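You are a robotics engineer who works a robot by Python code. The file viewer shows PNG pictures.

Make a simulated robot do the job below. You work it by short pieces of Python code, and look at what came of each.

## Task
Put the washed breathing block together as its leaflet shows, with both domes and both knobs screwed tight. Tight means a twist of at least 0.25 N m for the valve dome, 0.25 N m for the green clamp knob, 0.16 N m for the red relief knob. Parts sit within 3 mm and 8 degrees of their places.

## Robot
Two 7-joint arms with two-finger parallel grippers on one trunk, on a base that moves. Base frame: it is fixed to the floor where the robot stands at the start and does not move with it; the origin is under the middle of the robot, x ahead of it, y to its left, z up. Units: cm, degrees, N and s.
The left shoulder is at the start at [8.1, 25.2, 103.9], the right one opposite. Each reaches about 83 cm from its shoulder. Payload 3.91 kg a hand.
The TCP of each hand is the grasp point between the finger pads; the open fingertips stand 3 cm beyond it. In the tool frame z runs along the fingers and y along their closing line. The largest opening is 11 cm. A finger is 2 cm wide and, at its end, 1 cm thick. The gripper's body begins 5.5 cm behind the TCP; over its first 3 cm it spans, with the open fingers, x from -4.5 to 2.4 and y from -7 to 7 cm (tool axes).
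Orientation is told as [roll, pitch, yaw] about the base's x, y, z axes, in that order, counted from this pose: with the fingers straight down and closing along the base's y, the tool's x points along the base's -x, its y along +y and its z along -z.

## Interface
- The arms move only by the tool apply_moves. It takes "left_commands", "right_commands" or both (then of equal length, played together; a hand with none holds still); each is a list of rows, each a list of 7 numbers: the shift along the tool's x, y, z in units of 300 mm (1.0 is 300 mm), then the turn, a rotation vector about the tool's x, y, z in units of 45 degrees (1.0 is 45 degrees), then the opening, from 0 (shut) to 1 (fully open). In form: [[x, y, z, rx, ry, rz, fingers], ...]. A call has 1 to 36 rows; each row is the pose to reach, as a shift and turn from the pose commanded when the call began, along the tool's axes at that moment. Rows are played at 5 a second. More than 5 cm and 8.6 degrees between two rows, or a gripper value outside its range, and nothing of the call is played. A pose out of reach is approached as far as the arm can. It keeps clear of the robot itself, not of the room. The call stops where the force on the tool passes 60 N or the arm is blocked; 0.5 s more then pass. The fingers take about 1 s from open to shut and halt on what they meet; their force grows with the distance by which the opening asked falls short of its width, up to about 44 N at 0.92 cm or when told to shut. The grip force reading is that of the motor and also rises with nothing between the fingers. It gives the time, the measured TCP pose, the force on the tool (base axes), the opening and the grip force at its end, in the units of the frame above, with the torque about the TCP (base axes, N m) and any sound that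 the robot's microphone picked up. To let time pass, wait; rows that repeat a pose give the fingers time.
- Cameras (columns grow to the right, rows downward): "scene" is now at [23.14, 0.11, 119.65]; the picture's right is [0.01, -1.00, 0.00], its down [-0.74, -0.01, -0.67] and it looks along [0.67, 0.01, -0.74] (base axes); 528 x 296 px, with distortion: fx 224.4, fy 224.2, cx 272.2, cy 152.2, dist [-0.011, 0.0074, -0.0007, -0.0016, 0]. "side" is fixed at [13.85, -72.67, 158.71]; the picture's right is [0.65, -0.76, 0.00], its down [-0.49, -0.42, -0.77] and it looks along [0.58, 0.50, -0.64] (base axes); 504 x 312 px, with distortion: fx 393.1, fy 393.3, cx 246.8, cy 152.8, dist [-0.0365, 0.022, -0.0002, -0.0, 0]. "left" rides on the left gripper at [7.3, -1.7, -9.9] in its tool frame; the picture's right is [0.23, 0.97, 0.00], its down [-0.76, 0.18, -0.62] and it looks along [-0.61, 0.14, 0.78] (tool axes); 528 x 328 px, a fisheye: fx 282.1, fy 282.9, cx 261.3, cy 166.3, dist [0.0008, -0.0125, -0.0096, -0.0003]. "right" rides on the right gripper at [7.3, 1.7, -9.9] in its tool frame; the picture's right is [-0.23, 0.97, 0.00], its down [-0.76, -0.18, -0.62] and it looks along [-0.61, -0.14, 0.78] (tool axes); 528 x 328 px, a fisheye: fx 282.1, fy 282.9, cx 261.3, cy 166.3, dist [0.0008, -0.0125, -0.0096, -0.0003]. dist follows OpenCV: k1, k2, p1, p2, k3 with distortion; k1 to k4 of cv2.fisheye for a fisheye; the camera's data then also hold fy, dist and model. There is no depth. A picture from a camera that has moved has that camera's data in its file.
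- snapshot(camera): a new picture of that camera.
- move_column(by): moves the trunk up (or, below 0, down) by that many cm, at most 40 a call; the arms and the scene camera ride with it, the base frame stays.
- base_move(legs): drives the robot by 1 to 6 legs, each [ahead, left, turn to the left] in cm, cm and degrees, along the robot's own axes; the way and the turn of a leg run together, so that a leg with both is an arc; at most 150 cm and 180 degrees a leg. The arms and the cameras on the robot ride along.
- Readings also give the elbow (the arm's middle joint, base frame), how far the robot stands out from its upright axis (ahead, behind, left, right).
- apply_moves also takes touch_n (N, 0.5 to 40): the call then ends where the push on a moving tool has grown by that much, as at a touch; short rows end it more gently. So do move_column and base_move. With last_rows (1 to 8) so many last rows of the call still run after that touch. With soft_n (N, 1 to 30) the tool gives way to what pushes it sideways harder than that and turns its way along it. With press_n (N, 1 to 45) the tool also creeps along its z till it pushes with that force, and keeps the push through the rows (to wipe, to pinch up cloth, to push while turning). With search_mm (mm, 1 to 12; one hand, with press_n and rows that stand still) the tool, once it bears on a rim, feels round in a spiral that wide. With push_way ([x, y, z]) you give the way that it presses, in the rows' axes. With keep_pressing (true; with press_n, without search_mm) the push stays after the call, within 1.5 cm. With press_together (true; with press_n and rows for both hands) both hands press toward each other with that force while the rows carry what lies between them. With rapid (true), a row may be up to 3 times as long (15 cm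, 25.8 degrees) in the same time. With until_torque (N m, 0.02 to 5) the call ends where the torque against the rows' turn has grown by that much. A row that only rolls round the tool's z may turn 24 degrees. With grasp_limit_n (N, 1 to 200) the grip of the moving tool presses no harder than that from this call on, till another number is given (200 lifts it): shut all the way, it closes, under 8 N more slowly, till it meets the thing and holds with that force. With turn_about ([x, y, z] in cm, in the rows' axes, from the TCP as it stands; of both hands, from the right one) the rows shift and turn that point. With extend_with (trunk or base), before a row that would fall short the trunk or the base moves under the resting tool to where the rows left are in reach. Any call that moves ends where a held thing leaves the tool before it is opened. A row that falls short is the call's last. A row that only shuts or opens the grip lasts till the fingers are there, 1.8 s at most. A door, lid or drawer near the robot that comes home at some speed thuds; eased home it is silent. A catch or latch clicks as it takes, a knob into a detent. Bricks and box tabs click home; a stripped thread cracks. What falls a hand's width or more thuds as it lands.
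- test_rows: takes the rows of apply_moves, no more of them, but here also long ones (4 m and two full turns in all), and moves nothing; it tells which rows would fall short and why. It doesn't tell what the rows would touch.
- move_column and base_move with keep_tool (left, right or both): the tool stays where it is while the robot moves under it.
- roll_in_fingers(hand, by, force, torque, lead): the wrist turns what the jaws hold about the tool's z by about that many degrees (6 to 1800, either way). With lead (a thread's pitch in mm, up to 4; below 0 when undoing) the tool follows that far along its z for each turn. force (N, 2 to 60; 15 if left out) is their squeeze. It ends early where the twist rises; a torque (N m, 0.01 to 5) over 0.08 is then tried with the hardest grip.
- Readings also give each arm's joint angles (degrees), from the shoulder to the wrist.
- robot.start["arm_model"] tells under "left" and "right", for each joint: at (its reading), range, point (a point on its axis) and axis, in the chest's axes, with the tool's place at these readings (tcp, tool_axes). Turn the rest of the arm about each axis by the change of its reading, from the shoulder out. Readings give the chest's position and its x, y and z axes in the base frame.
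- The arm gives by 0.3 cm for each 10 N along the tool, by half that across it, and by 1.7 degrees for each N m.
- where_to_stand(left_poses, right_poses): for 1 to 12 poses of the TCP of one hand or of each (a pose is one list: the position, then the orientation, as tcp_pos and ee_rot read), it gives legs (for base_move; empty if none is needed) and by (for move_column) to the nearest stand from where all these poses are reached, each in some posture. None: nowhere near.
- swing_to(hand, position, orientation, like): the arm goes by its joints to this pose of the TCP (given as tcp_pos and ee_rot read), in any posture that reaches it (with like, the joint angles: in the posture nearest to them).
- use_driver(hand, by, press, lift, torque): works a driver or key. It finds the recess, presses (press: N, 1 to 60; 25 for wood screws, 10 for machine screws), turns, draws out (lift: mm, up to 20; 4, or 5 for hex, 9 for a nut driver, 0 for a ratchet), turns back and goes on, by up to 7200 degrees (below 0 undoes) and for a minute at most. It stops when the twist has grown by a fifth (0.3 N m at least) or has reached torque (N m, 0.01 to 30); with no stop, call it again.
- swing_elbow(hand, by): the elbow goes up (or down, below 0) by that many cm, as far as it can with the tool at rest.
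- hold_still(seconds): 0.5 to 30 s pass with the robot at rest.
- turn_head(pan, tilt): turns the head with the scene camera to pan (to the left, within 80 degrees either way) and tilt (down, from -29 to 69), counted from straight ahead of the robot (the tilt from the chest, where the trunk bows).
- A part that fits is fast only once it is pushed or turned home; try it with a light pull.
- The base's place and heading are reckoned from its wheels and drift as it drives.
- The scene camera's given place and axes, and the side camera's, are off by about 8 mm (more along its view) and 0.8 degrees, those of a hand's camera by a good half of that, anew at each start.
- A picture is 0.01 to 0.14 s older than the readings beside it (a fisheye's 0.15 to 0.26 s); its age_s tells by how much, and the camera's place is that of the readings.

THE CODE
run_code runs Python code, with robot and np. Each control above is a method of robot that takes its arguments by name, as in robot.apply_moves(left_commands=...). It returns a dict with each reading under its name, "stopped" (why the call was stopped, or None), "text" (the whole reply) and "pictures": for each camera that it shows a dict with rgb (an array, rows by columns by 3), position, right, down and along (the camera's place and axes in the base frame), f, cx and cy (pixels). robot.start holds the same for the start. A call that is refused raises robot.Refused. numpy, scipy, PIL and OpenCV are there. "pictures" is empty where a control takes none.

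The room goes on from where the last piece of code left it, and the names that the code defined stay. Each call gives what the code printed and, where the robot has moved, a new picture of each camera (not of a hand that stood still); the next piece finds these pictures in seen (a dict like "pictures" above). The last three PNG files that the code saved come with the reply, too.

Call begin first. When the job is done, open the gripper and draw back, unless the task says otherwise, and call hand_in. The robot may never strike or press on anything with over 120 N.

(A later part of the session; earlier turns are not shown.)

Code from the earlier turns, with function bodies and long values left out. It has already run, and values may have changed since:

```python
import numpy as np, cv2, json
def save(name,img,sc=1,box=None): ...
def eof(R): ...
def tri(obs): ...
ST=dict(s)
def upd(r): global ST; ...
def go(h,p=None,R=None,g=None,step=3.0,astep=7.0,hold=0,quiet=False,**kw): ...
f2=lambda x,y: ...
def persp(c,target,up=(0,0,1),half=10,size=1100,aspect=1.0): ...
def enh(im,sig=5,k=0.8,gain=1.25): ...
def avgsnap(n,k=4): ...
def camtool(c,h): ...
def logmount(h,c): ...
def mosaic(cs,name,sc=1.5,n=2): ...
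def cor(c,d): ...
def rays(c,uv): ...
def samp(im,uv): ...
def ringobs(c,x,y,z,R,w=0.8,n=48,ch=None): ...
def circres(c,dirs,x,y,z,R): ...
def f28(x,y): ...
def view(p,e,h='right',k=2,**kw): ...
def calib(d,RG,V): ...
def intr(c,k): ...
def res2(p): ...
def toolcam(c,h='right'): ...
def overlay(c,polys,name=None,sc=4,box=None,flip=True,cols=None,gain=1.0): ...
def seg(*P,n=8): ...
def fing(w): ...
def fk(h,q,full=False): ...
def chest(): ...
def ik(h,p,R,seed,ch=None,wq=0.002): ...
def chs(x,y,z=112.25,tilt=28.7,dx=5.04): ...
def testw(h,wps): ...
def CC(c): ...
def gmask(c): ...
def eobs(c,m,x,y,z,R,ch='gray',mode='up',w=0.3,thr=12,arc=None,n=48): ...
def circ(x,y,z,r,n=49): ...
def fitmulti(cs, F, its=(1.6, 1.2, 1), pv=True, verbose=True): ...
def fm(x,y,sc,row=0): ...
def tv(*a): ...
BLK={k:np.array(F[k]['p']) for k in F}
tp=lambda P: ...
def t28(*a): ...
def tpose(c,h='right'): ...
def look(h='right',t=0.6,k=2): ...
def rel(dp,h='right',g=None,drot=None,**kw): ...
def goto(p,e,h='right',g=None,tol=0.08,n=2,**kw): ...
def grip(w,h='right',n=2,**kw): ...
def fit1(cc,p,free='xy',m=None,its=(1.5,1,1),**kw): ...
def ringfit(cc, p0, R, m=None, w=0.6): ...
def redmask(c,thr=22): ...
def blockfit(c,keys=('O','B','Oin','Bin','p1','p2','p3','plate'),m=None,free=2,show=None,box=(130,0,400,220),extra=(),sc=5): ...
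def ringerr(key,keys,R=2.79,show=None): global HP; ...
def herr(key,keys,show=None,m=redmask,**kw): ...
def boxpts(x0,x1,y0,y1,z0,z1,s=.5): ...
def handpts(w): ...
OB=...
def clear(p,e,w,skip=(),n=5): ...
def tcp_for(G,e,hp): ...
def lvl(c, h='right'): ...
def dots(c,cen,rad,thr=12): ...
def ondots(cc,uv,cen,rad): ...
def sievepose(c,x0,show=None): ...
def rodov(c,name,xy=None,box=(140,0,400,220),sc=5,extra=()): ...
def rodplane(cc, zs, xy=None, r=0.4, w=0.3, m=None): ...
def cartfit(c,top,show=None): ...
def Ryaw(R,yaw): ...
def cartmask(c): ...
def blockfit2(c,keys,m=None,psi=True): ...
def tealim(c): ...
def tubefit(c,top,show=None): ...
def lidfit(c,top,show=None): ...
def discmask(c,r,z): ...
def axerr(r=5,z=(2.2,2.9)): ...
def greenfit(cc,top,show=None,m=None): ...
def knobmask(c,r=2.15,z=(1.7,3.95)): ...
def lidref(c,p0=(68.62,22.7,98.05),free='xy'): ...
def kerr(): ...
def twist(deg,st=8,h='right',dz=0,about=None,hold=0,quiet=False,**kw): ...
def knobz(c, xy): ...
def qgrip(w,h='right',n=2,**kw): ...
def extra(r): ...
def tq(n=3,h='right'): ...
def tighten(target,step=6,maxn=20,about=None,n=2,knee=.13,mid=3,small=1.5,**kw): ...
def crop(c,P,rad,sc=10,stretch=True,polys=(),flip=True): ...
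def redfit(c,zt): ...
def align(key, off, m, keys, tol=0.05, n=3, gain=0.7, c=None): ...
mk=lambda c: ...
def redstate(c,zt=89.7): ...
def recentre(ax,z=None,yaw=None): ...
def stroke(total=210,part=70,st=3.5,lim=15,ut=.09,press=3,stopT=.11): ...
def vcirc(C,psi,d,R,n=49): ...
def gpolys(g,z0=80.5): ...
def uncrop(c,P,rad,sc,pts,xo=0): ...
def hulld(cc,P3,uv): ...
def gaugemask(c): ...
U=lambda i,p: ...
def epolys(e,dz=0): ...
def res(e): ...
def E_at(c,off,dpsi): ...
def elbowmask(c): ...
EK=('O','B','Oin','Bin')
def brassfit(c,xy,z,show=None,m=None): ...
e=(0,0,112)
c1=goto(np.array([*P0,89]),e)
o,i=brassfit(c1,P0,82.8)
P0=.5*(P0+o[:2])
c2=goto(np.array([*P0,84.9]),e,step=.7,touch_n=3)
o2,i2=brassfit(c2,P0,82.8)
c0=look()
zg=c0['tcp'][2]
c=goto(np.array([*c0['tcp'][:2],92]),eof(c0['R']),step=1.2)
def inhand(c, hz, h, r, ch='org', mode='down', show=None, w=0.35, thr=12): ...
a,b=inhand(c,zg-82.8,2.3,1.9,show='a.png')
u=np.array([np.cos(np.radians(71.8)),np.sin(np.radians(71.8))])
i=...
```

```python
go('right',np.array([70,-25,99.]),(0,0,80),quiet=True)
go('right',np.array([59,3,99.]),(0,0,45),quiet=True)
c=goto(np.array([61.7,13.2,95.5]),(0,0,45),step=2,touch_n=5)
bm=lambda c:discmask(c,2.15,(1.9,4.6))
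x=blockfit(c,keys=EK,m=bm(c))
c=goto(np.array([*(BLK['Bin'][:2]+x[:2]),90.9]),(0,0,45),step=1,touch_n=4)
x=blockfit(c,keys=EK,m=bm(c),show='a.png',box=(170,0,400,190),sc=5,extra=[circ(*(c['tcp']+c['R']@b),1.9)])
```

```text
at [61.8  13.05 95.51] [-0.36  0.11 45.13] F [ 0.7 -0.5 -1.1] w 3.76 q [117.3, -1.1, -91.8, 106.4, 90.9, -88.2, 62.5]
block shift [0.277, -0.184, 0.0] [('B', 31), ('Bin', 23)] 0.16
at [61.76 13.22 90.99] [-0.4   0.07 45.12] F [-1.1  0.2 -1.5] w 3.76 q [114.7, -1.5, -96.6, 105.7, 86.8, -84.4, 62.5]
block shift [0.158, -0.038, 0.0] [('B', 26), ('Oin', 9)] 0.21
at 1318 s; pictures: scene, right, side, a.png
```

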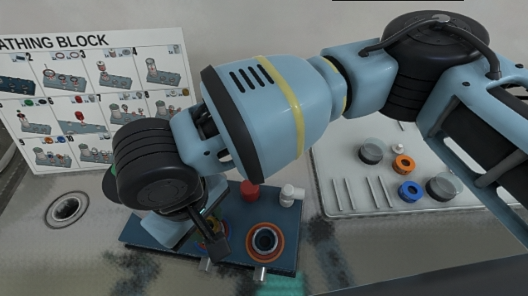

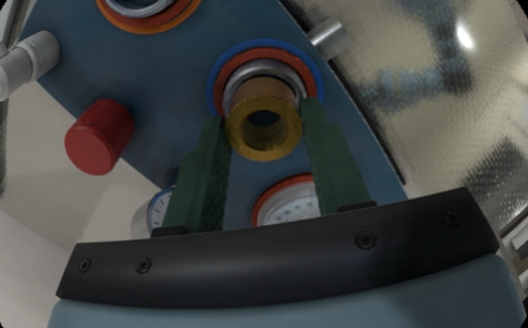

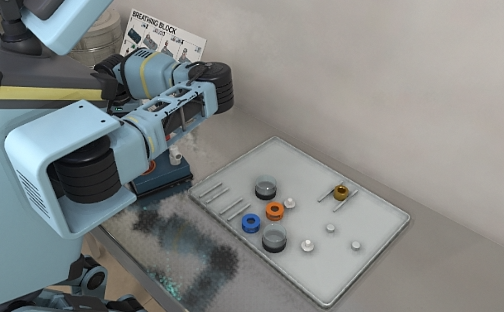

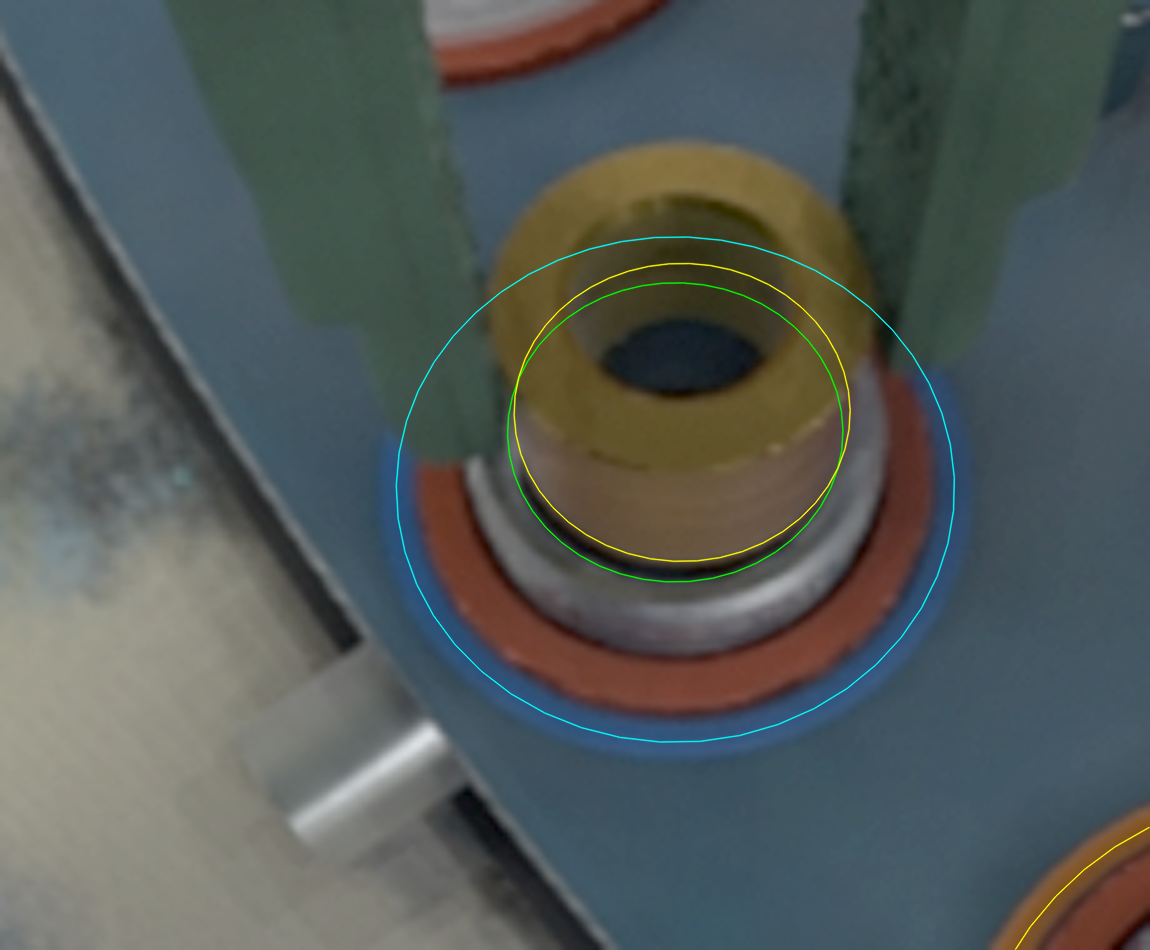

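```python
c,err=align('Bin',b,bm,('B',),c=c,tol=.045)
r=rel((0,0,-2.2),step=.07,touch_n=4)
c,err=align('Bin',b,bm,('B',),n=0);print(c['F'],c['T'])
```

```text
block shift [0.171, -0.033, 0.0] [('B', 26)] 0.12
  err [-0.021, 0.08] tcp [61.76 13.22 90.99]
block shift [0.171, -0.048, 0.0] [('B', 26)] 0.16
  err [-0.01, 0.063] tcp [61.75 13.22 90.99]
block shift [0.267, -0.09, 0.0] [('B', 27)] 0.17
  err [0.107, -0.06] tcp [61.73 13.31 90.94]
block shift [0.173, -0.161, 0.0] [('B', 27)] 0.11
  err [-0.003, -0.045] tcp [61.74 13.22 90.96]
right pos [61.77, 13.11, 89.46] rot [-0.5, 0.1, 45.1] F [0.3, 0.1, -2.5] T [0.0, -0.02, 0.0] w 3.76 gf 13.4 q [113.0, -1.6, -98.1, 105.2, 84.9, -83.5, 62.3]
t 1327.1 stopped stopped in row 27 (right hand): the force on the tool changed by as much as was asked; the commanded pose now lies on the row's line, as far along as the tool got ["right joints allow a turn about the tool's z of: [110.0, -230.0]", "stopped in row 27 (right hand): the force on the tool changed by as much as was asked; the commanded pose now lies on the row's line, as far along as the tool got"]
block shift [0.205, -0.113, 0.0] [('B', 23)] 0.19
  err [-0.016, 0.068] tcp [61.78 13.16 89.34]
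[-0.3  0.1 -1.1] [ 0.01 -0.01  0.04]
at 1328 s; pictures: scene, right, side
```

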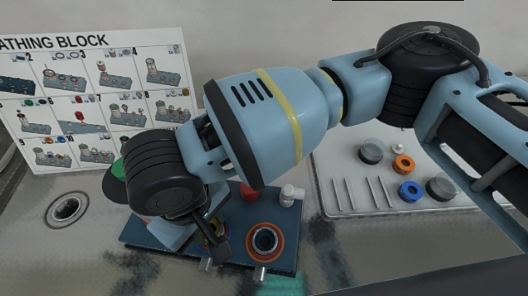

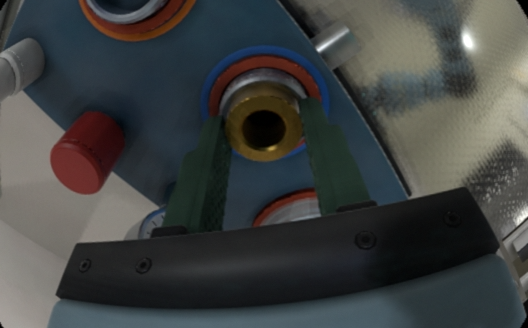

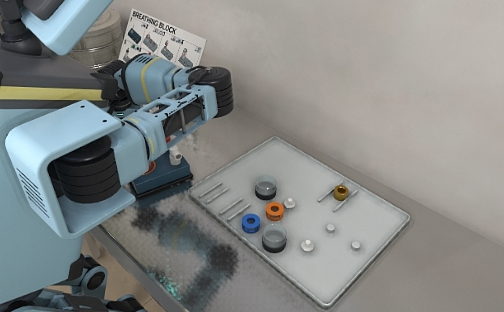

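```python
r=rel((0,0,-.6),step=.05,touch_n=7);c=look();print(c['tcp']);inhand(c,zg-82.8,2.3,1.9)
r=grip(5.0);r=rel((0,0,3.5),step=1,quiet=True);c=look()
def topz(c,ax,z,r,**kw):
    cc=CC(c);q,n,e=fit1(cc,[*ax,z,r],'xy',m=gmask(c),**kw);o=np.array(cc['position']);d=q[:3]-o
    t=np.dot(ax-o[:2],d[:2])/np.dot(d[:2],d[:2]);P=o+d*t;print('axis',ax,'top at',P,n,e);return P
x=blockfit(c,keys=('B','O','Oin'));ax=BLK['Bin'][:2]+x[:2];P=topz(c,ax,87.12,1.9,ch='org',mode='down',w=.35,arc=(0,180))
save('a.png',crop(c,(*ax,86),66,sc=6,stretch=False,polys=[circ(*ax,87.12,1.9),circ(*ax,86.05,1.9),circ(*ax,84.84,3.47)]))
```

```text
right pos [61.82, 13.21, 89.24] rot [-0.5, 0.0, 45.1] F [0.3, 0.6, 0.7] T [-0.03, 0.02, 0.0] w 3.76 gf 12.8 q [112.9, -1.6, -98.1, 105.2, 84.8, -83.5, 62.3]
t 1329.5 stopped stopped in row 6 (right hand): the force on the tool changed by as much as was asked; the commanded pose now lies on the row's line, as far along as the tool got ["right joints allow a turn about the tool's z of: [110.0, -230.0]", "stopped in row 6 (right hand): the force on the tool changed by as much as was asked; the commanded pose now lies on the row's line, as far along as the tool got"]
[61.8  13.2  89.27]
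top [0.02 0.01 2.09] (16, 0.95) bot [-0.16  0.08  4.39] (18, 1.61)
right pos [61.83, 13.21, 89.24] rot [-0.5, 0.1, 45.1] F [0.3, 1.0, -0.5] T [-0.03, 0.0, -0.05] w 5.02 gf 0.1 q [112.9, -1.6, -98.1, 105.2, 84.8, -83.5, 62.3]
t 1330.9 stopped None ["right joints allow a turn about the tool's z of: [110.0, -230.0]"]
block shift [0.237, -0.094, 0.0] [('B', 44)] 0.19
axis [61.78 13.17] top at [61.81 13.12 87.1 ] 48 1.41
at 1333 s; pictures: scene, right, side, a.png
```

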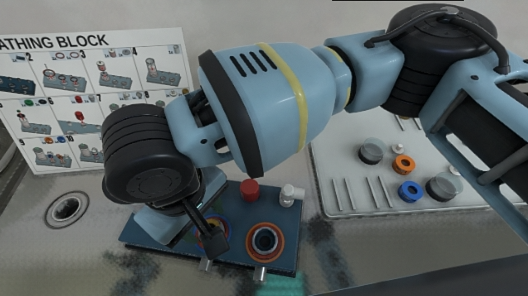

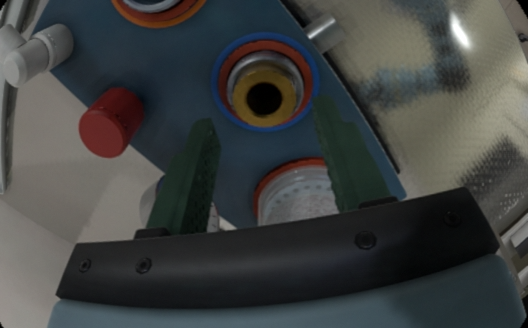

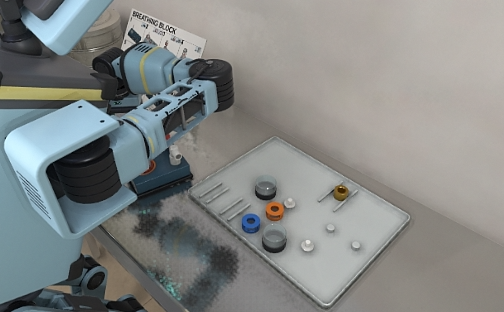

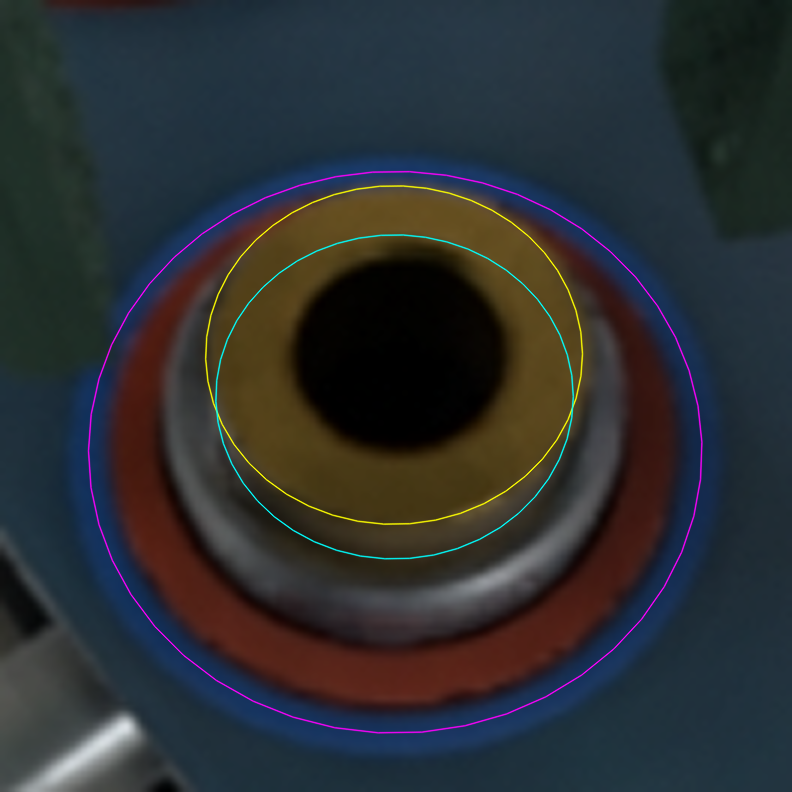

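```python
OB['B']=(61.75,13.2,2.45,87.15)
rel((-2,-3,6.5),quiet=True)
go('right',np.array([62,-5,100.]),(0,0,45),quiet=True)
P0=np.array([88.87,-43.15]);e=(0,0,45)
print(testw('right',[((75,-25,97),e),((*P0,89),e),((*P0,84.9),e)]))
go('right',np.array([75,-25,97.]),e,quiet=True)
c1=goto(np.array([*P0,89]),e);o,i=brassfit(c1,P0,82.8);P0=.5*(o[:2]+i[:2])
c2=goto(np.array([*P0,84.9]),e,step=.7,touch_n=3);o2,i2=brassfit(c2,P0,82.8)
save('a.png',np.hstack([crop(c,(*P0,82),60,sc=5,stretch=False,polys=[circ(*a),circ(*b_),circ(*a[:2],80.5,1.86)]) for c,a,b_ in ((c1,o,i),(c2,o2,i2))]))
```

```text
every row is in reach
at [ 88.82 -43.15  89.13] [ 0.03 -0.18 45.19] F [-0.7  0.6 -0.5] w 5.02 q [108.7, 50.8, -88.7, 58.6, 88.5, -83.6, -37.2]
brass outer (array([ 88.84, -43.08,  82.8 ,   1.86]), 26, 0.36) inner (array([ 88.79, -43.18,  82.8 ,   1.14]), 48, 0.68)
at [ 88.74 -43.17  84.86] [ 0.16  0.22 45.06] F [ 0.3  0.  -0.7] w 5.02 q [104.2, 49.3, -88.4, 56.0, 87.7, -79.8, -38.0]
brass outer (array([ 88.91, -43.04,  82.8 ,   1.86]), 23, 0.4) inner (array([ 88.89, -43.12,  82.8 ,   1.16]), 48, 1.26)
at 1346 s; pictures: scene, right, side, a.png
```

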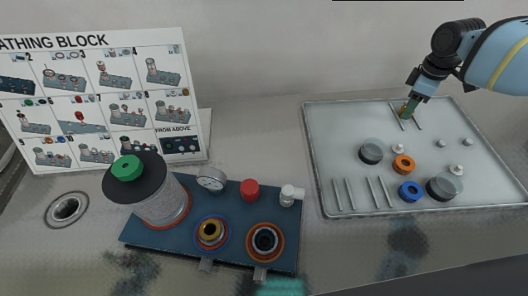

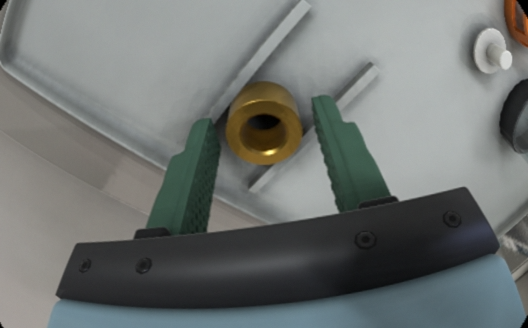

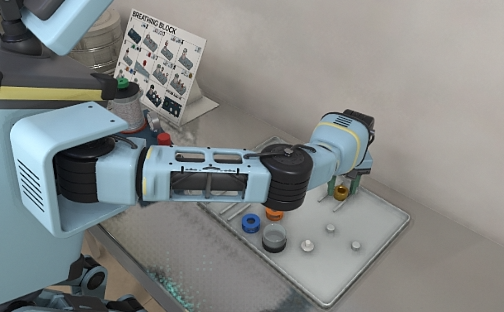

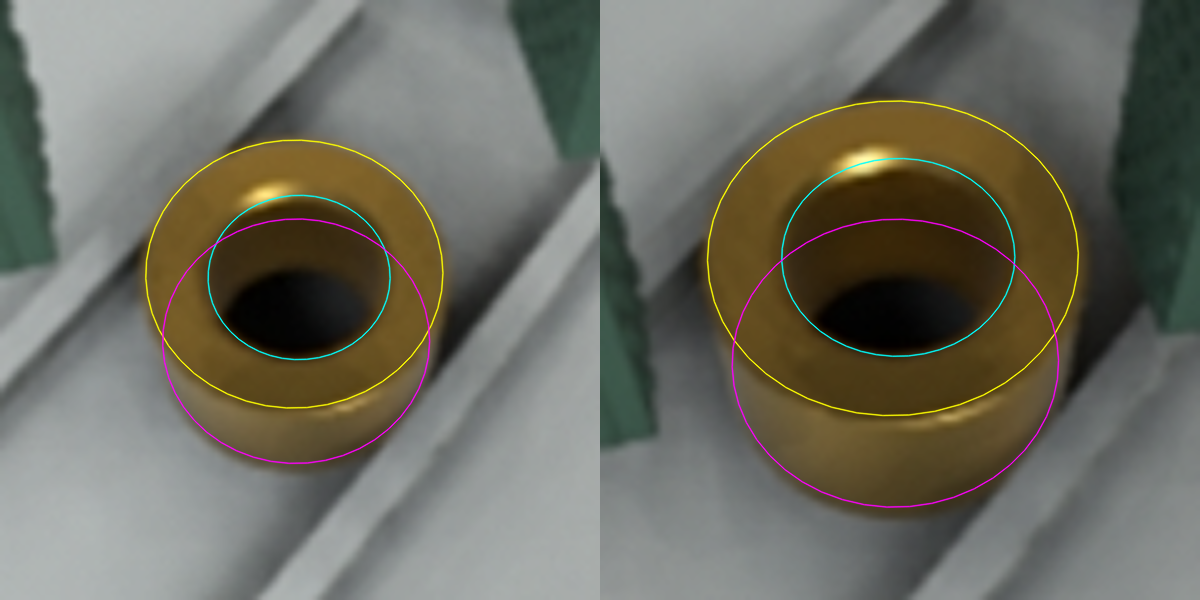

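```python
rel((.07,.05,0),quiet=True)
qgrip(4.3);grip(0,grasp_limit_n=15);c0=look();print(c0['tcp'],eof(c0['R']),c0['F'],c0['w']);zg=c0['tcp'][2]
c=goto(np.array([*c0['tcp'][:2],92]),eof(c0['R']),step=1.2);OB.pop('brass1')
a,b=inhand(c,zg-82.8,2.3,1.9)
print(clear(np.array([58.5,3.3,89.2]),(0,0,90),5.2,skip=('O',),n=3))
go('right',np.array([70,-20,99.]),(0,0,70),quiet=True)
go('right',np.array([59,-2,99.]),(0,0,90),quiet=True)
c=goto(np.array([58.5,3.3,95.5]),(0,0,90),step=2,touch_n=5)
x=blockfit(c,keys=('O','B','Oin'),m=bm(c))
c=goto(np.array([*(BLK['Oin'][:2]+x[:2]),90.9]),(0,0,90),step=1,touch_n=4)
x=blockfit(c,keys=('O','B'),m=bm(c),show='a.png',box=(170,0,400,190),sc=5,extra=[circ(*(c['tcp']+c['R']@b),1.9)])
```

```text
right pos [88.73, -43.1, 84.78] rot [0.1, 0.2, 45.1] F [0.0, 0.3, 0.1] T [0.0, 0.02, 0.02] w 3.72 gf 12.4 q [105.1, 49.1, -90.9, 55.8, 89.2, -78.7, -38.0]
t 1348.7 stopped None ["right joints allow a turn about the tool's z of: [210.0, -130.0]"]
[ 88.79 -43.08  84.85] [ 0.09  0.23 45.06] [ 0.2 -0.1  0.7] 3.72
at [ 88.82 -43.05  91.93] [ 0.14  0.15 45.06] F [ 0.3 -0.2 -2.1] w 3.72 q [111.2, 51.2, -88.2, 59.6, 88.4, -87.1, -36.6]
top [-0.11  0.    2.05] (16, 0.14) bot [-0.1   0.    4.35] (19, 0.28)
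[(3.66, 'f-', 'p2'), (3.91, 'f-', 'p3'), (4.52, 'palm', 'p3')]
at [58.51  3.35 95.57] [ 0.22  0.29 90.28] F [-0.6 -0.2 -1.7] w 3.72 q [116.2, 14.5, -90.8, 127.3, 90.2, -89.4, 22.6]
block shift [0.155, 0.001, 0.0] [('O', 29), ('B', 10), ('Oin', 23)] 0.4
at [58.48  3.44 90.97] [-0.14  0.13 90.  ] F [ 0.2  0.1 -1.4] w 3.72 q [111.6, 14.2, -96.0, 126.9, 82.5, -87.0, 23.2]
block shift [0.229, -0.033, 0.0] [('O', 17), ('B', 15)] 0.2
at 1368 s; pictures: scene, right, side, a.png
```

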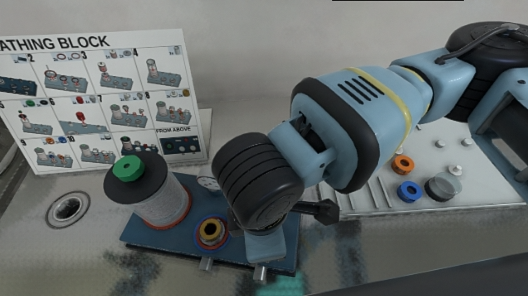

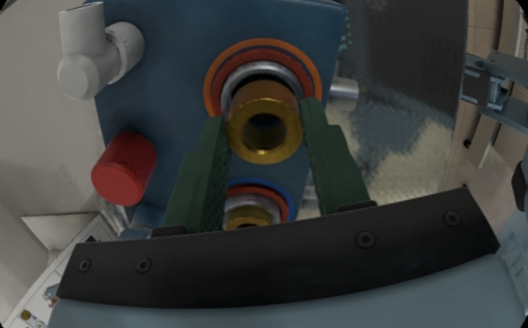

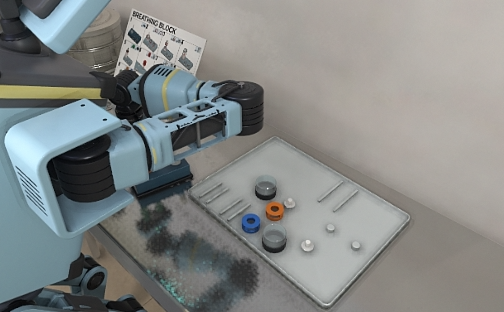

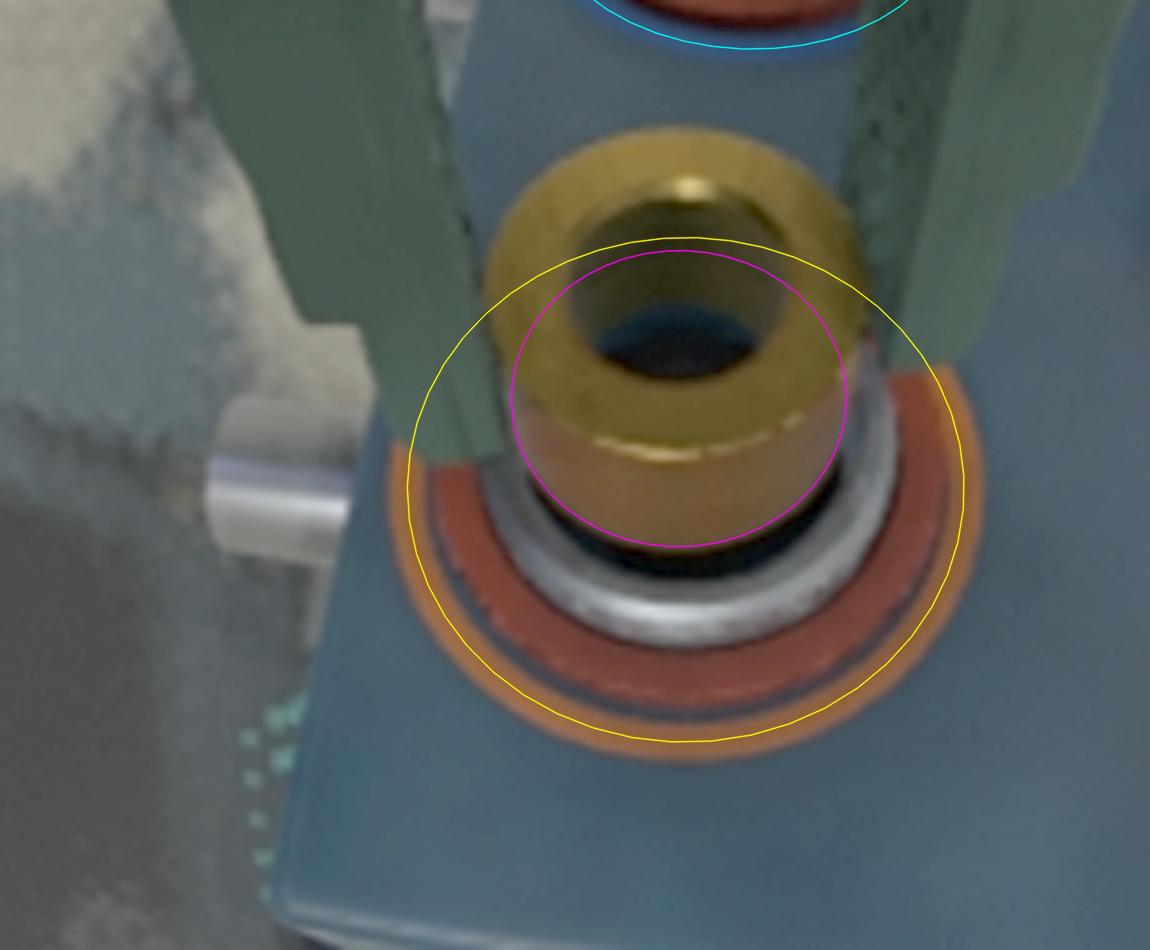

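```python
c,err=align('Oin',b,bm,('O','B'),c=c,tol=.06)
r=rel((0,0,-2.2),step=.07,touch_n=4)
c,err=align('Oin',b,bm,('O','B'),n=0);print(c['F'],c['T'])
```

```text
block shift [0.229, -0.033, 0.0] [('O', 17), ('B', 15)] 0.2
  err [0.065, -0.186] tcp [58.48  3.44 90.97]
block shift [0.213, -0.093, 0.0] [('O', 22), ('B', 15)] 0.2
  err [-0.037, -0.098] tcp [58.57  3.29 90.9 ]
block shift [0.163, -0.067, 0.0] [('O', 13), ('B', 15)] 0.3
  err [-0.051, -0.033] tcp [58.54  3.25 91.08]
block shift [0.168, -0.064, 0.0] [('O', 14), ('B', 15)] 0.31
  err [-0.045, -0.037] tcp [58.53  3.26 91.08]
right pos [58.52, 3.18, 89.26] rot [-0.1, 0.0, 90.0] F [0.6, 0.3, 0.1] T [0.04, 0.0, 0.06] w 3.74 gf 12.1 q [111.1, 14.5, -98.2, 126.8, 80.4, -85.4, 23.1]
t 1377.7 stopped stopped in row 28 (right hand): the force on the tool changed by as much as was asked; the commanded pose now lies on the row's line, as far along as the tool got ["right joints allow a turn about the tool's z of: [150.0, -190.0]", "stopped in row 28 (right hand): the force on the tool changed by as much as was asked; the commanded pose now lies on the row's line, as far along as the tool got"]
block shift [0.142, -0.089, 0.0] [('O', 12), ('B', 10)] 0.19
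  err [0.046, 0.032] tcp [58.41  3.16 89.21]
[0.1 1.  0.1] [ 0.02 -0.03  0.03]
at 1378 s; pictures: scene, right, side
```

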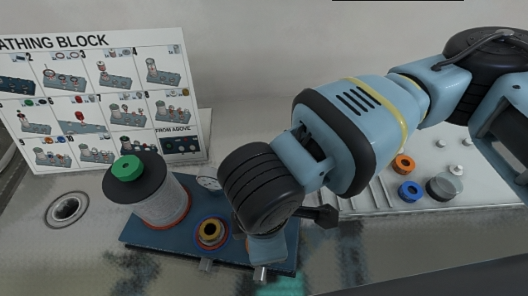

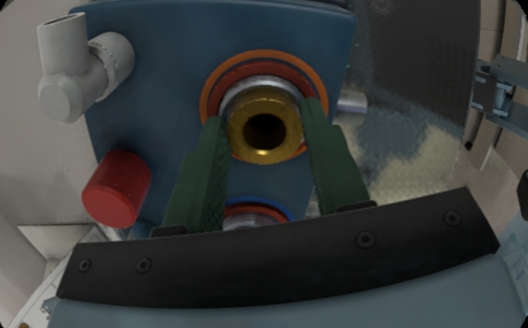

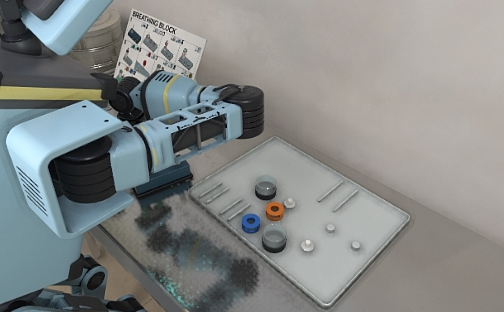

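```python
r=rel((0,0,-.5),step=.05,touch_n=7,quiet=True);print(ST['right_tcp_pos'],extra(r))
r=qgrip(5.0);r=rel((0,0,3.5),step=1,quiet=True);c=look()
x=blockfit(c,keys=('B','O'));ax=BLK['Oin'][:2]+x[:2];P=topz(c,ax,87.12,1.9,ch='org',mode='down',w=.25,arc=(0,180))
save('a.png',crop(c,(*ax,86),66,sc=5,stretch=False,polys=[circ(*ax,87.12,1.9),circ(*ax,86.05,1.9),circ(*ax,84.84,3.47)]))
OB['O']=(58.5,3.3,2.45,87.15)
rel((0,-3,6.5),quiet=True)
go('right',np.array([66,-22,97.]),(0,0,90),g=3.4/11,quiet=True)
DV=[goto(np.array([68.7,-46.16,88.5]),(0,0,90)),goto(np.array([70.5,-43,88.]),(0,0,-10)),goto(np.array([72,-44,88.]),(0,0,-110))]
save('b.png',np.hstack([crop(c,(68.7,-46.16,81.5),36,sc=7,stretch=True) for c in DV]))
```

```text
[58.52, 3.22, 89.25] ["stopped in row 9 (right hand): the force on the tool changed by as much as was asked; the commanded pose now lies on the row's line, as far along as the tool got"]
block shift [0.245, 0.101, 0.0] [('B', 24), ('O', 31)] 0.45
axis [58.57  3.48] top at [58.53  3.49 87.03] 33 0.28
at [ 68.51 -46.15  88.49] [-0.15 -0.12 90.11] F [-0.5 -0.1  0.7] w 3.5 q [100.7, 87.5, -87.4, 107.2, 85.7, -78.2, -69.9]
at [ 70.55 -43.03  88.09] [  0.01  -0.23 -10.42] F [0.8 0.2 0.5] w 3.35 q [95.2, 82.5, -81.2, 107.3, 83.9, -79.7, 35.7]
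at [ 71.98 -44.11  87.96] [  -0.17   -0.11 -109.87] F [-0.6 -0.6  0.5] w 3.35 q [90.3, 80.2, -75.0, 102.7, 83.7, -81.4, 132.4]
at 1403 s; pictures: scene, right, side, a.png, b.png
```

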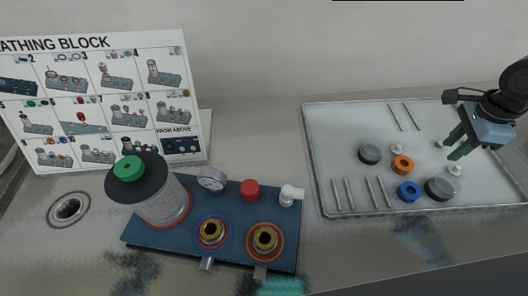

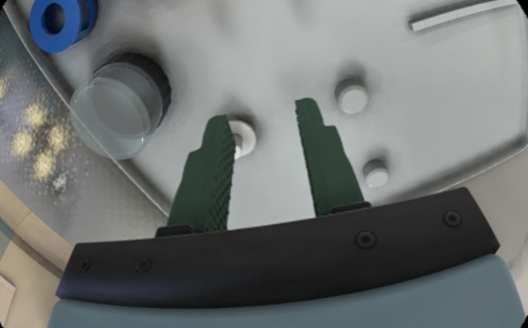

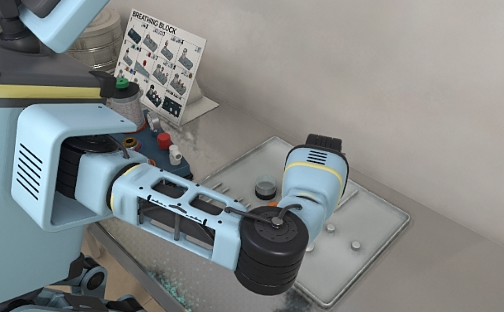

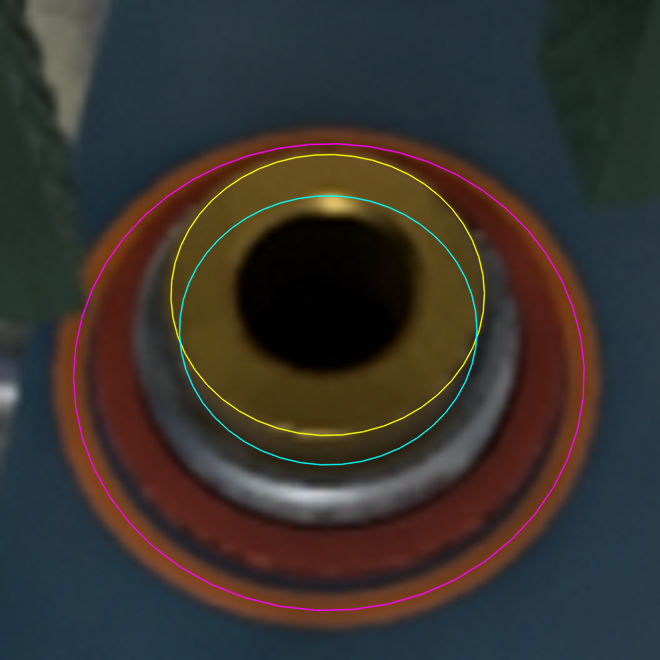

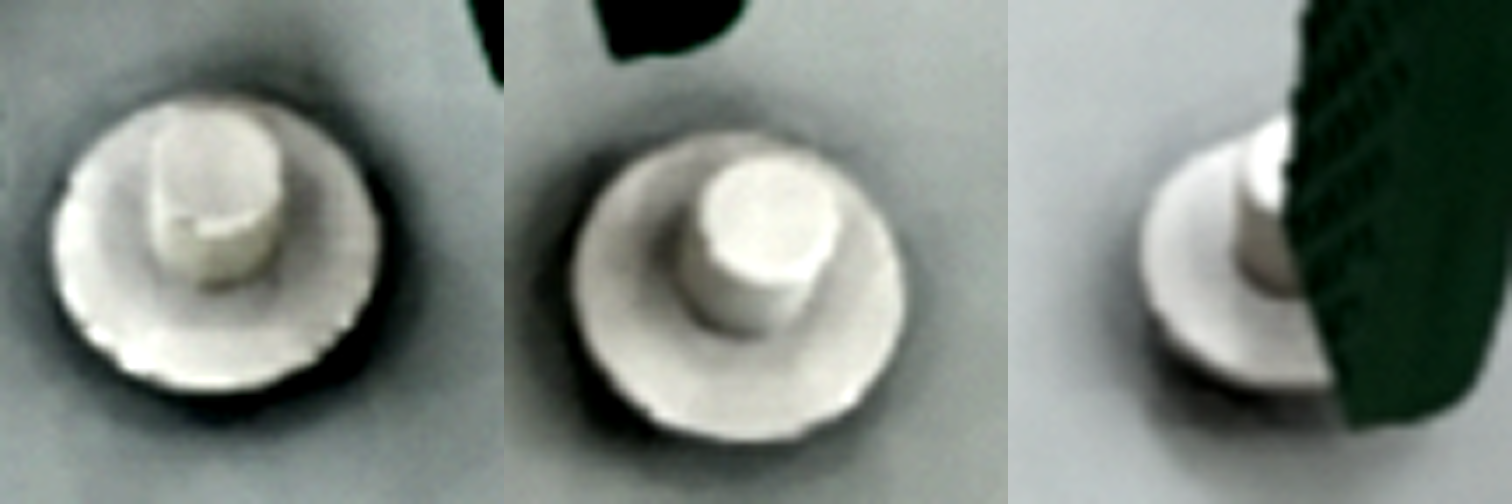

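```python
DV[2]=goto(np.array([71.,-41.5,88.]),(0,0,-105),g=5/11)
F={'plate':dict(p=[68.7,-46.16,81.3,1.58],ch='gray',mode='down',w=.3,thr=8)}
cs=fitmulti(DV,F)
Pc=(68.7,-46.16,81.5)
obs=[(CC(DV[0]),*uncrop(DV[0],Pc,36,7,[(217,168)])[0]),(CC(DV[1]),*uncrop(DV[1],Pc,36,7,[(770,217)],504)[0])];print(tri(obs))
pp=F['plate']['p']
save('b.png',np.hstack([crop(c,Pc,36,sc=7,stretch=True,polys=[circ(*pp),circ(*pp[:2],83.0,.58),circ(*pp[:2],80.5,1.0)]) for c in DV]))
save('a.png',crop(DV[2],Pc,36,sc=12,stretch=True))
```

```text
at [ 71.01 -41.53  88.11] [   0.03   -0.01 -104.73] F [ 0.8 -0.4 -0.8] w 5.04 q [89.9, 80.5, -74.6, 108.0, 82.8, -81.7, 132.5]
plate [ 68.44 -45.94  81.34   1.51] [(0, 48, 0.3), (1, 48, 0.4), (2, 48, 0.8)]
(array([ 68.47, -45.94,  82.81]), array([0.01, 0.01]))
at 1404 s; pictures: scene, right, side, b.png, a.png
```

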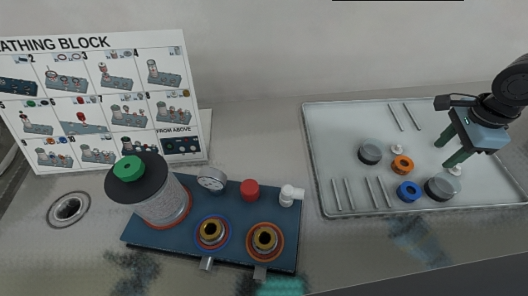

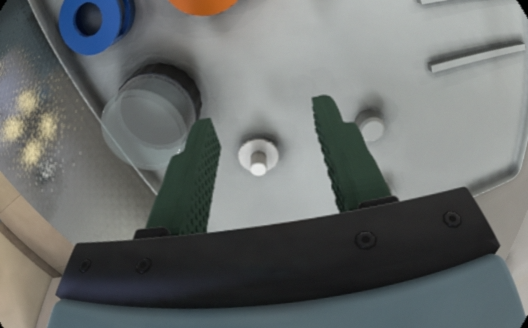

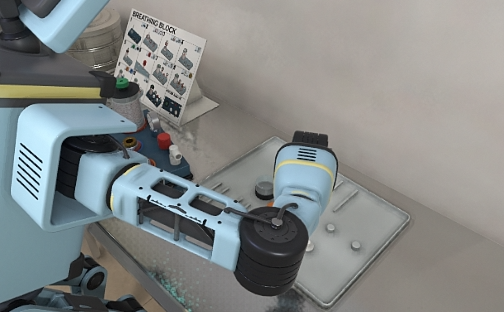

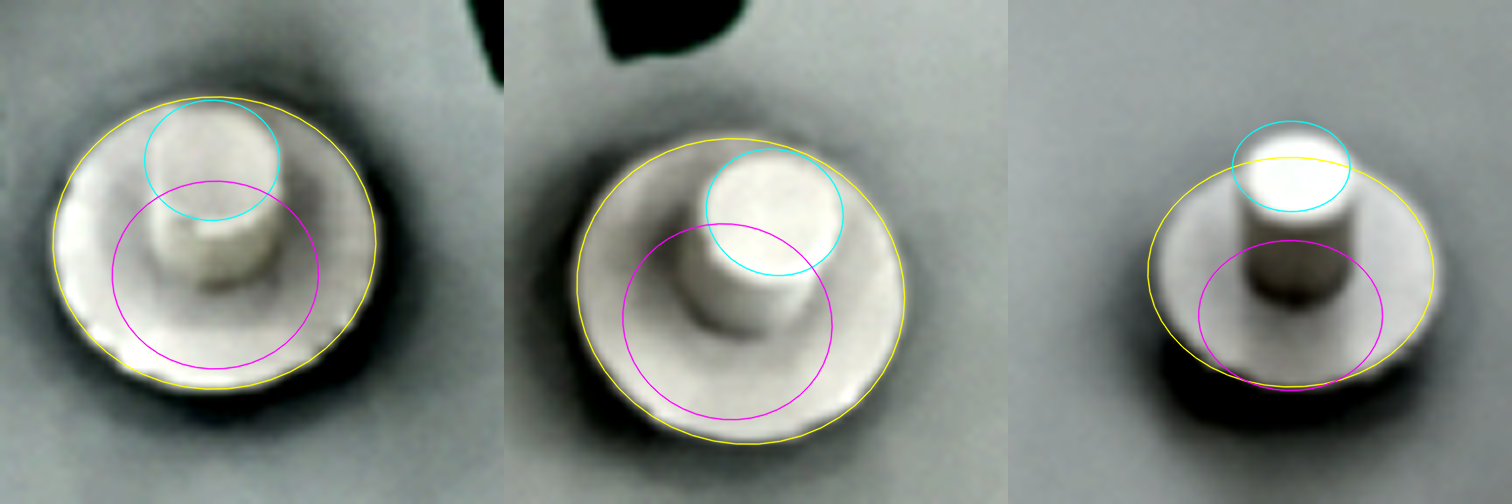

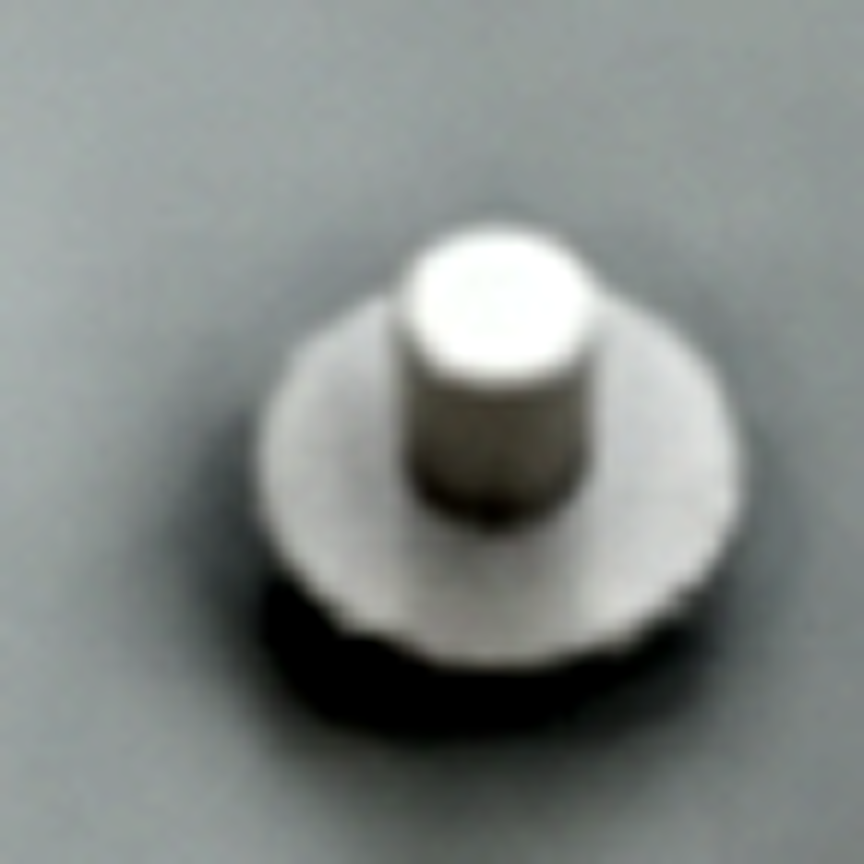

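```python
P0=np.array([68.46,-45.94]);e=(0,0,45)
print(clear(np.array([*P0,84.6]),e,2.6,skip=('disc2',)))
rel((0,0,2),quiet=True)
def discfit(c,xy,z,m=None):
    q=fit1(CC(c),[*xy,z,1.52],'xy',m=gmask(c) if m is None else m,ch='gray',mode='down',w=.3,thr=8);print('disc',q);return q[0]
c1=goto(np.array([*P0,89]),e,g=2.6/11);q=discfit(c1,P0,81.35);P0=.5*(P0+q[:2])
c2=goto(np.array([*P0,84.62]),e,step=.7,touch_n=3);q2=discfit(c2,P0,81.35)
save('a.png',np.hstack([crop(c,(*P0,82),50,sc=6,stretch=False,polys=[circ(*a),circ(*a[:2],82.8,.57)]) for c,a in ((c1,q),(c2,q2))]))
```

```text
[(1.76, 'f+', 'dome2'), (4.38, 'carr', 'dome2'), (4.91, 'f-', 'gauge'), (5.3, 'palm', 'dome2'), (6.02, 'f-', 'dome2')]
at [ 68.45 -45.95  88.91] [-0.03 -0.16 45.01] F [-0.2  0.6  0. ] w 2.6 q [83.1, 87.6, -68.4, 107.7, 85.5, -79.8, -24.5]
disc (array([ 68.4 , -45.92,  81.35,   1.52]), 47, 0.55)
at [ 68.38 -45.83  84.58] [-0.21  0.2  44.94] F [ 0.2 -0.3  0.5] w 2.6 q [78.9, 85.6, -70.8, 106.0, 82.1, -74.1, -23.7]
disc (array([ 68.48, -45.89,  81.35,   1.52]), 24, 1.11)
at 1413 s; pictures: scene, right, side, a.png
```

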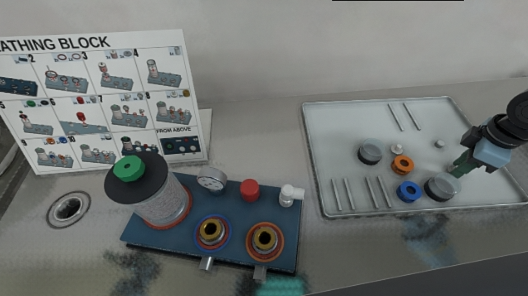

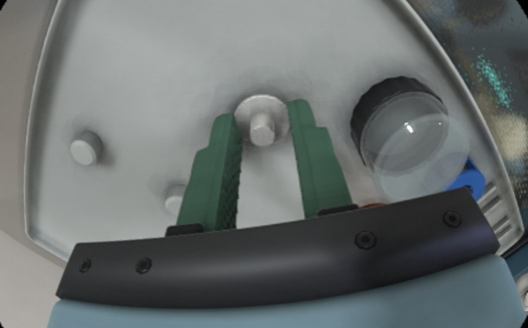

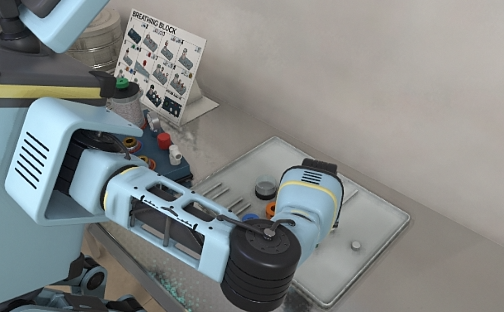

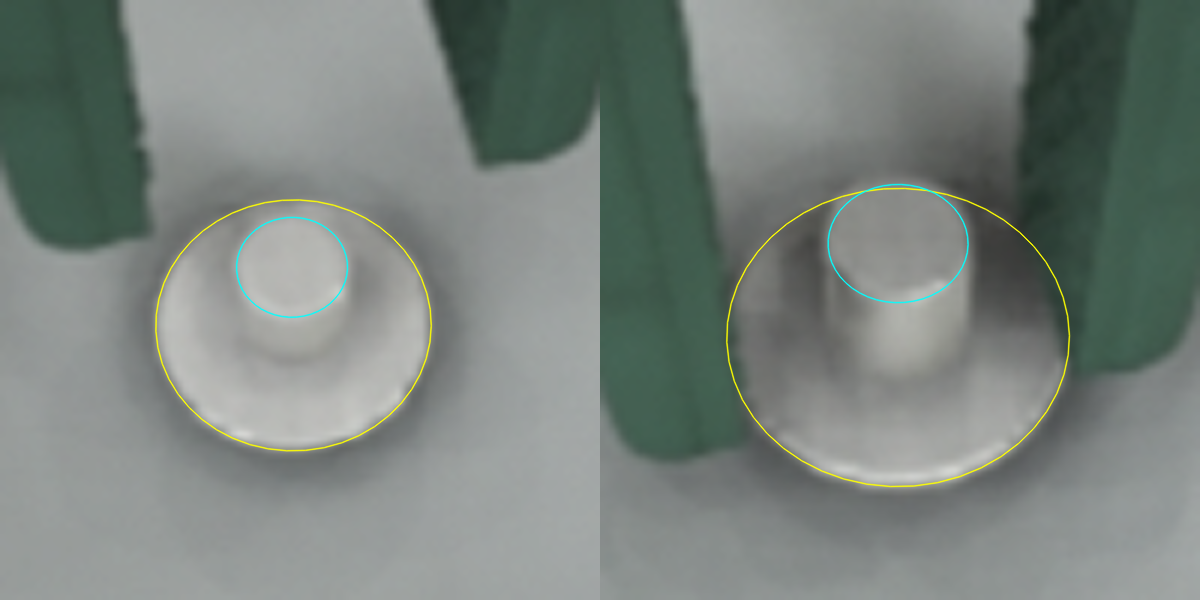

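```python
print(ST['right_elbow'])
rel((.07,-.05,0),quiet=True);c=look();q=discfit(c,P0,81.35);print(c['tcp'])
qgrip(1.7);grip(0,grasp_limit_n=9);c0=look();print(c0['tcp'],eof(c0['R']),c0['F'],c0['w']);zg=c0['tcp'][2]
c=goto(np.array([*c0['tcp'][:2],93]),eof(c0['R']),step=1.2);OB.pop('disc2')
r=upd(robot.swing_elbow(hand='right',by=12));print(ST['right_elbow'],ST['right_joint angles']);c=look()
t=c['tcp'];q=discfit(c,t[:2],t[2]-(zg-81.35));print((q[:3]-t)@c['R'])
save('a.png',np.hstack([crop(cq,cq['tcp']-[0,0,2.6],50,sc=6,stretch=False,polys=[circ(*cq['tcp'][:2],cq['tcp'][2]-(zg-81.35),1.52),circ(*cq['tcp'][:2],cq['tcp'][2]-(zg-82.8),.57)]) for cq in (c0,c)]))
```

```text
[39.91, -53.61, 112.21]
disc (array([ 68.46, -45.83,  81.35,   1.52]), 24, 0.98)
[ 68.5  -45.83  84.62]
right pos [68.56, -45.86, 84.66] rot [-0.1, 0.2, 44.9] F [-0.9, -0.4, 0.4] T [0.02, 0.0, 0.01] w 1.08 gf 15.9 q [78.9, 85.4, -70.7, 105.7, 82.1, -74.2, -23.8]
t 1415.6 stopped None ["right joints allow a turn about the tool's z of: [190.0, -140.0]"]
[ 68.5  -45.83  84.62] [-0.19  0.12 44.91] [-0.2  0.5 -0.4] 1.08
at [ 68.48 -45.86  93.06] [-0.24  0.21 44.98] F [ 0.2 -0.2  0. ] w 1.08 q [84.6, 88.3, -63.1, 108.8, 87.5, -86.4, -24.3]
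[38.55, -53.75, 114.18] [84.6, 88.2, -63.1, 108.8, 87.5, -86.4, -24.3]
disc (array([ 68.47, -45.95,  89.83,   1.52]), 8, 0.22)
[0.05 0.01 3.27]
at 1422 s; pictures: scene, right, side, a.png
```

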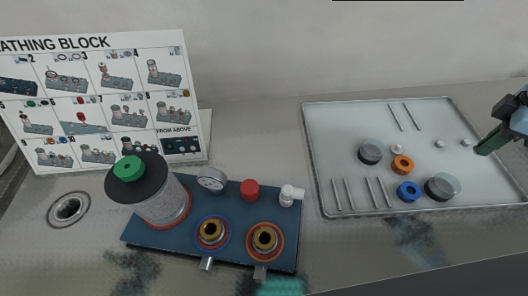

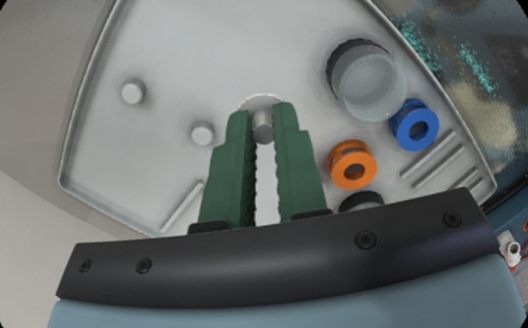

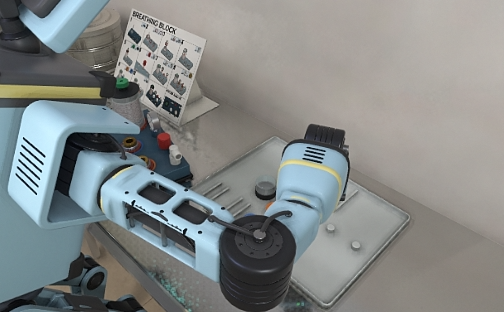

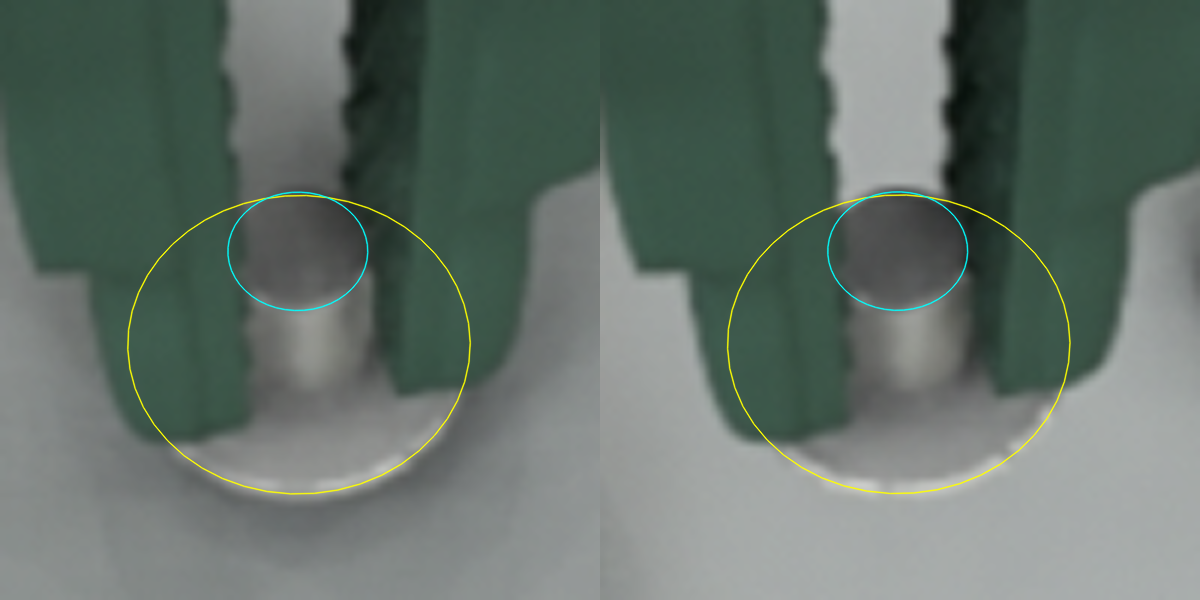

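```python
go('right',np.array([66,-22,99.]),(0,0,45),quiet=True)
go('right',np.array([59,3,99.]),(0,0,45),quiet=True);print(ST['right_elbow'])
c=goto(np.array([61.75,13.15,96.5]),(0,0,45),step=2,touch_n=5)
dm=lambda c:discmask(c,1.7,(3.1,3.7))
def seatfit(c,key,keys,m):
    x=blockfit(c,keys=keys,m=m);ax=BLK[key][:2]+x[:2];mm=np.maximum(gmask(c),m)
    q,n,e=fit1(CC(c),[*ax,87.1,1.13],'xy',m=mm,ch='R',mode='up',w=.3,thr=8);print('hole rel',q[:2]-ax,n,e);return x,q
x,q=seatfit(c,'Bin',('B','O'),dm(c))
save('a.png',crop(c,(*q[:2],87.),56,sc=7,stretch=False,polys=[circ(*q),circ(*q[:3],1.9),circ(*(BLK['B']+np.r_[x,0]))]))
```

```text
[67.85, -26.18, 114.24]
at [61.86 13.05 96.45] [-0.02 -0.12 45.07] F [ 0.4 -0.7  0. ] w 1.08 q [111.8, -0.8, -86.1, 106.6, 87.4, -94.9, 62.3]
block shift [0.317, -0.111, 0.0] [('B', 37)] 0.1
hole rel [ 0.03 -0.06] 34 0.4
at 1434 s; pictures: scene, right, side, a.png
```

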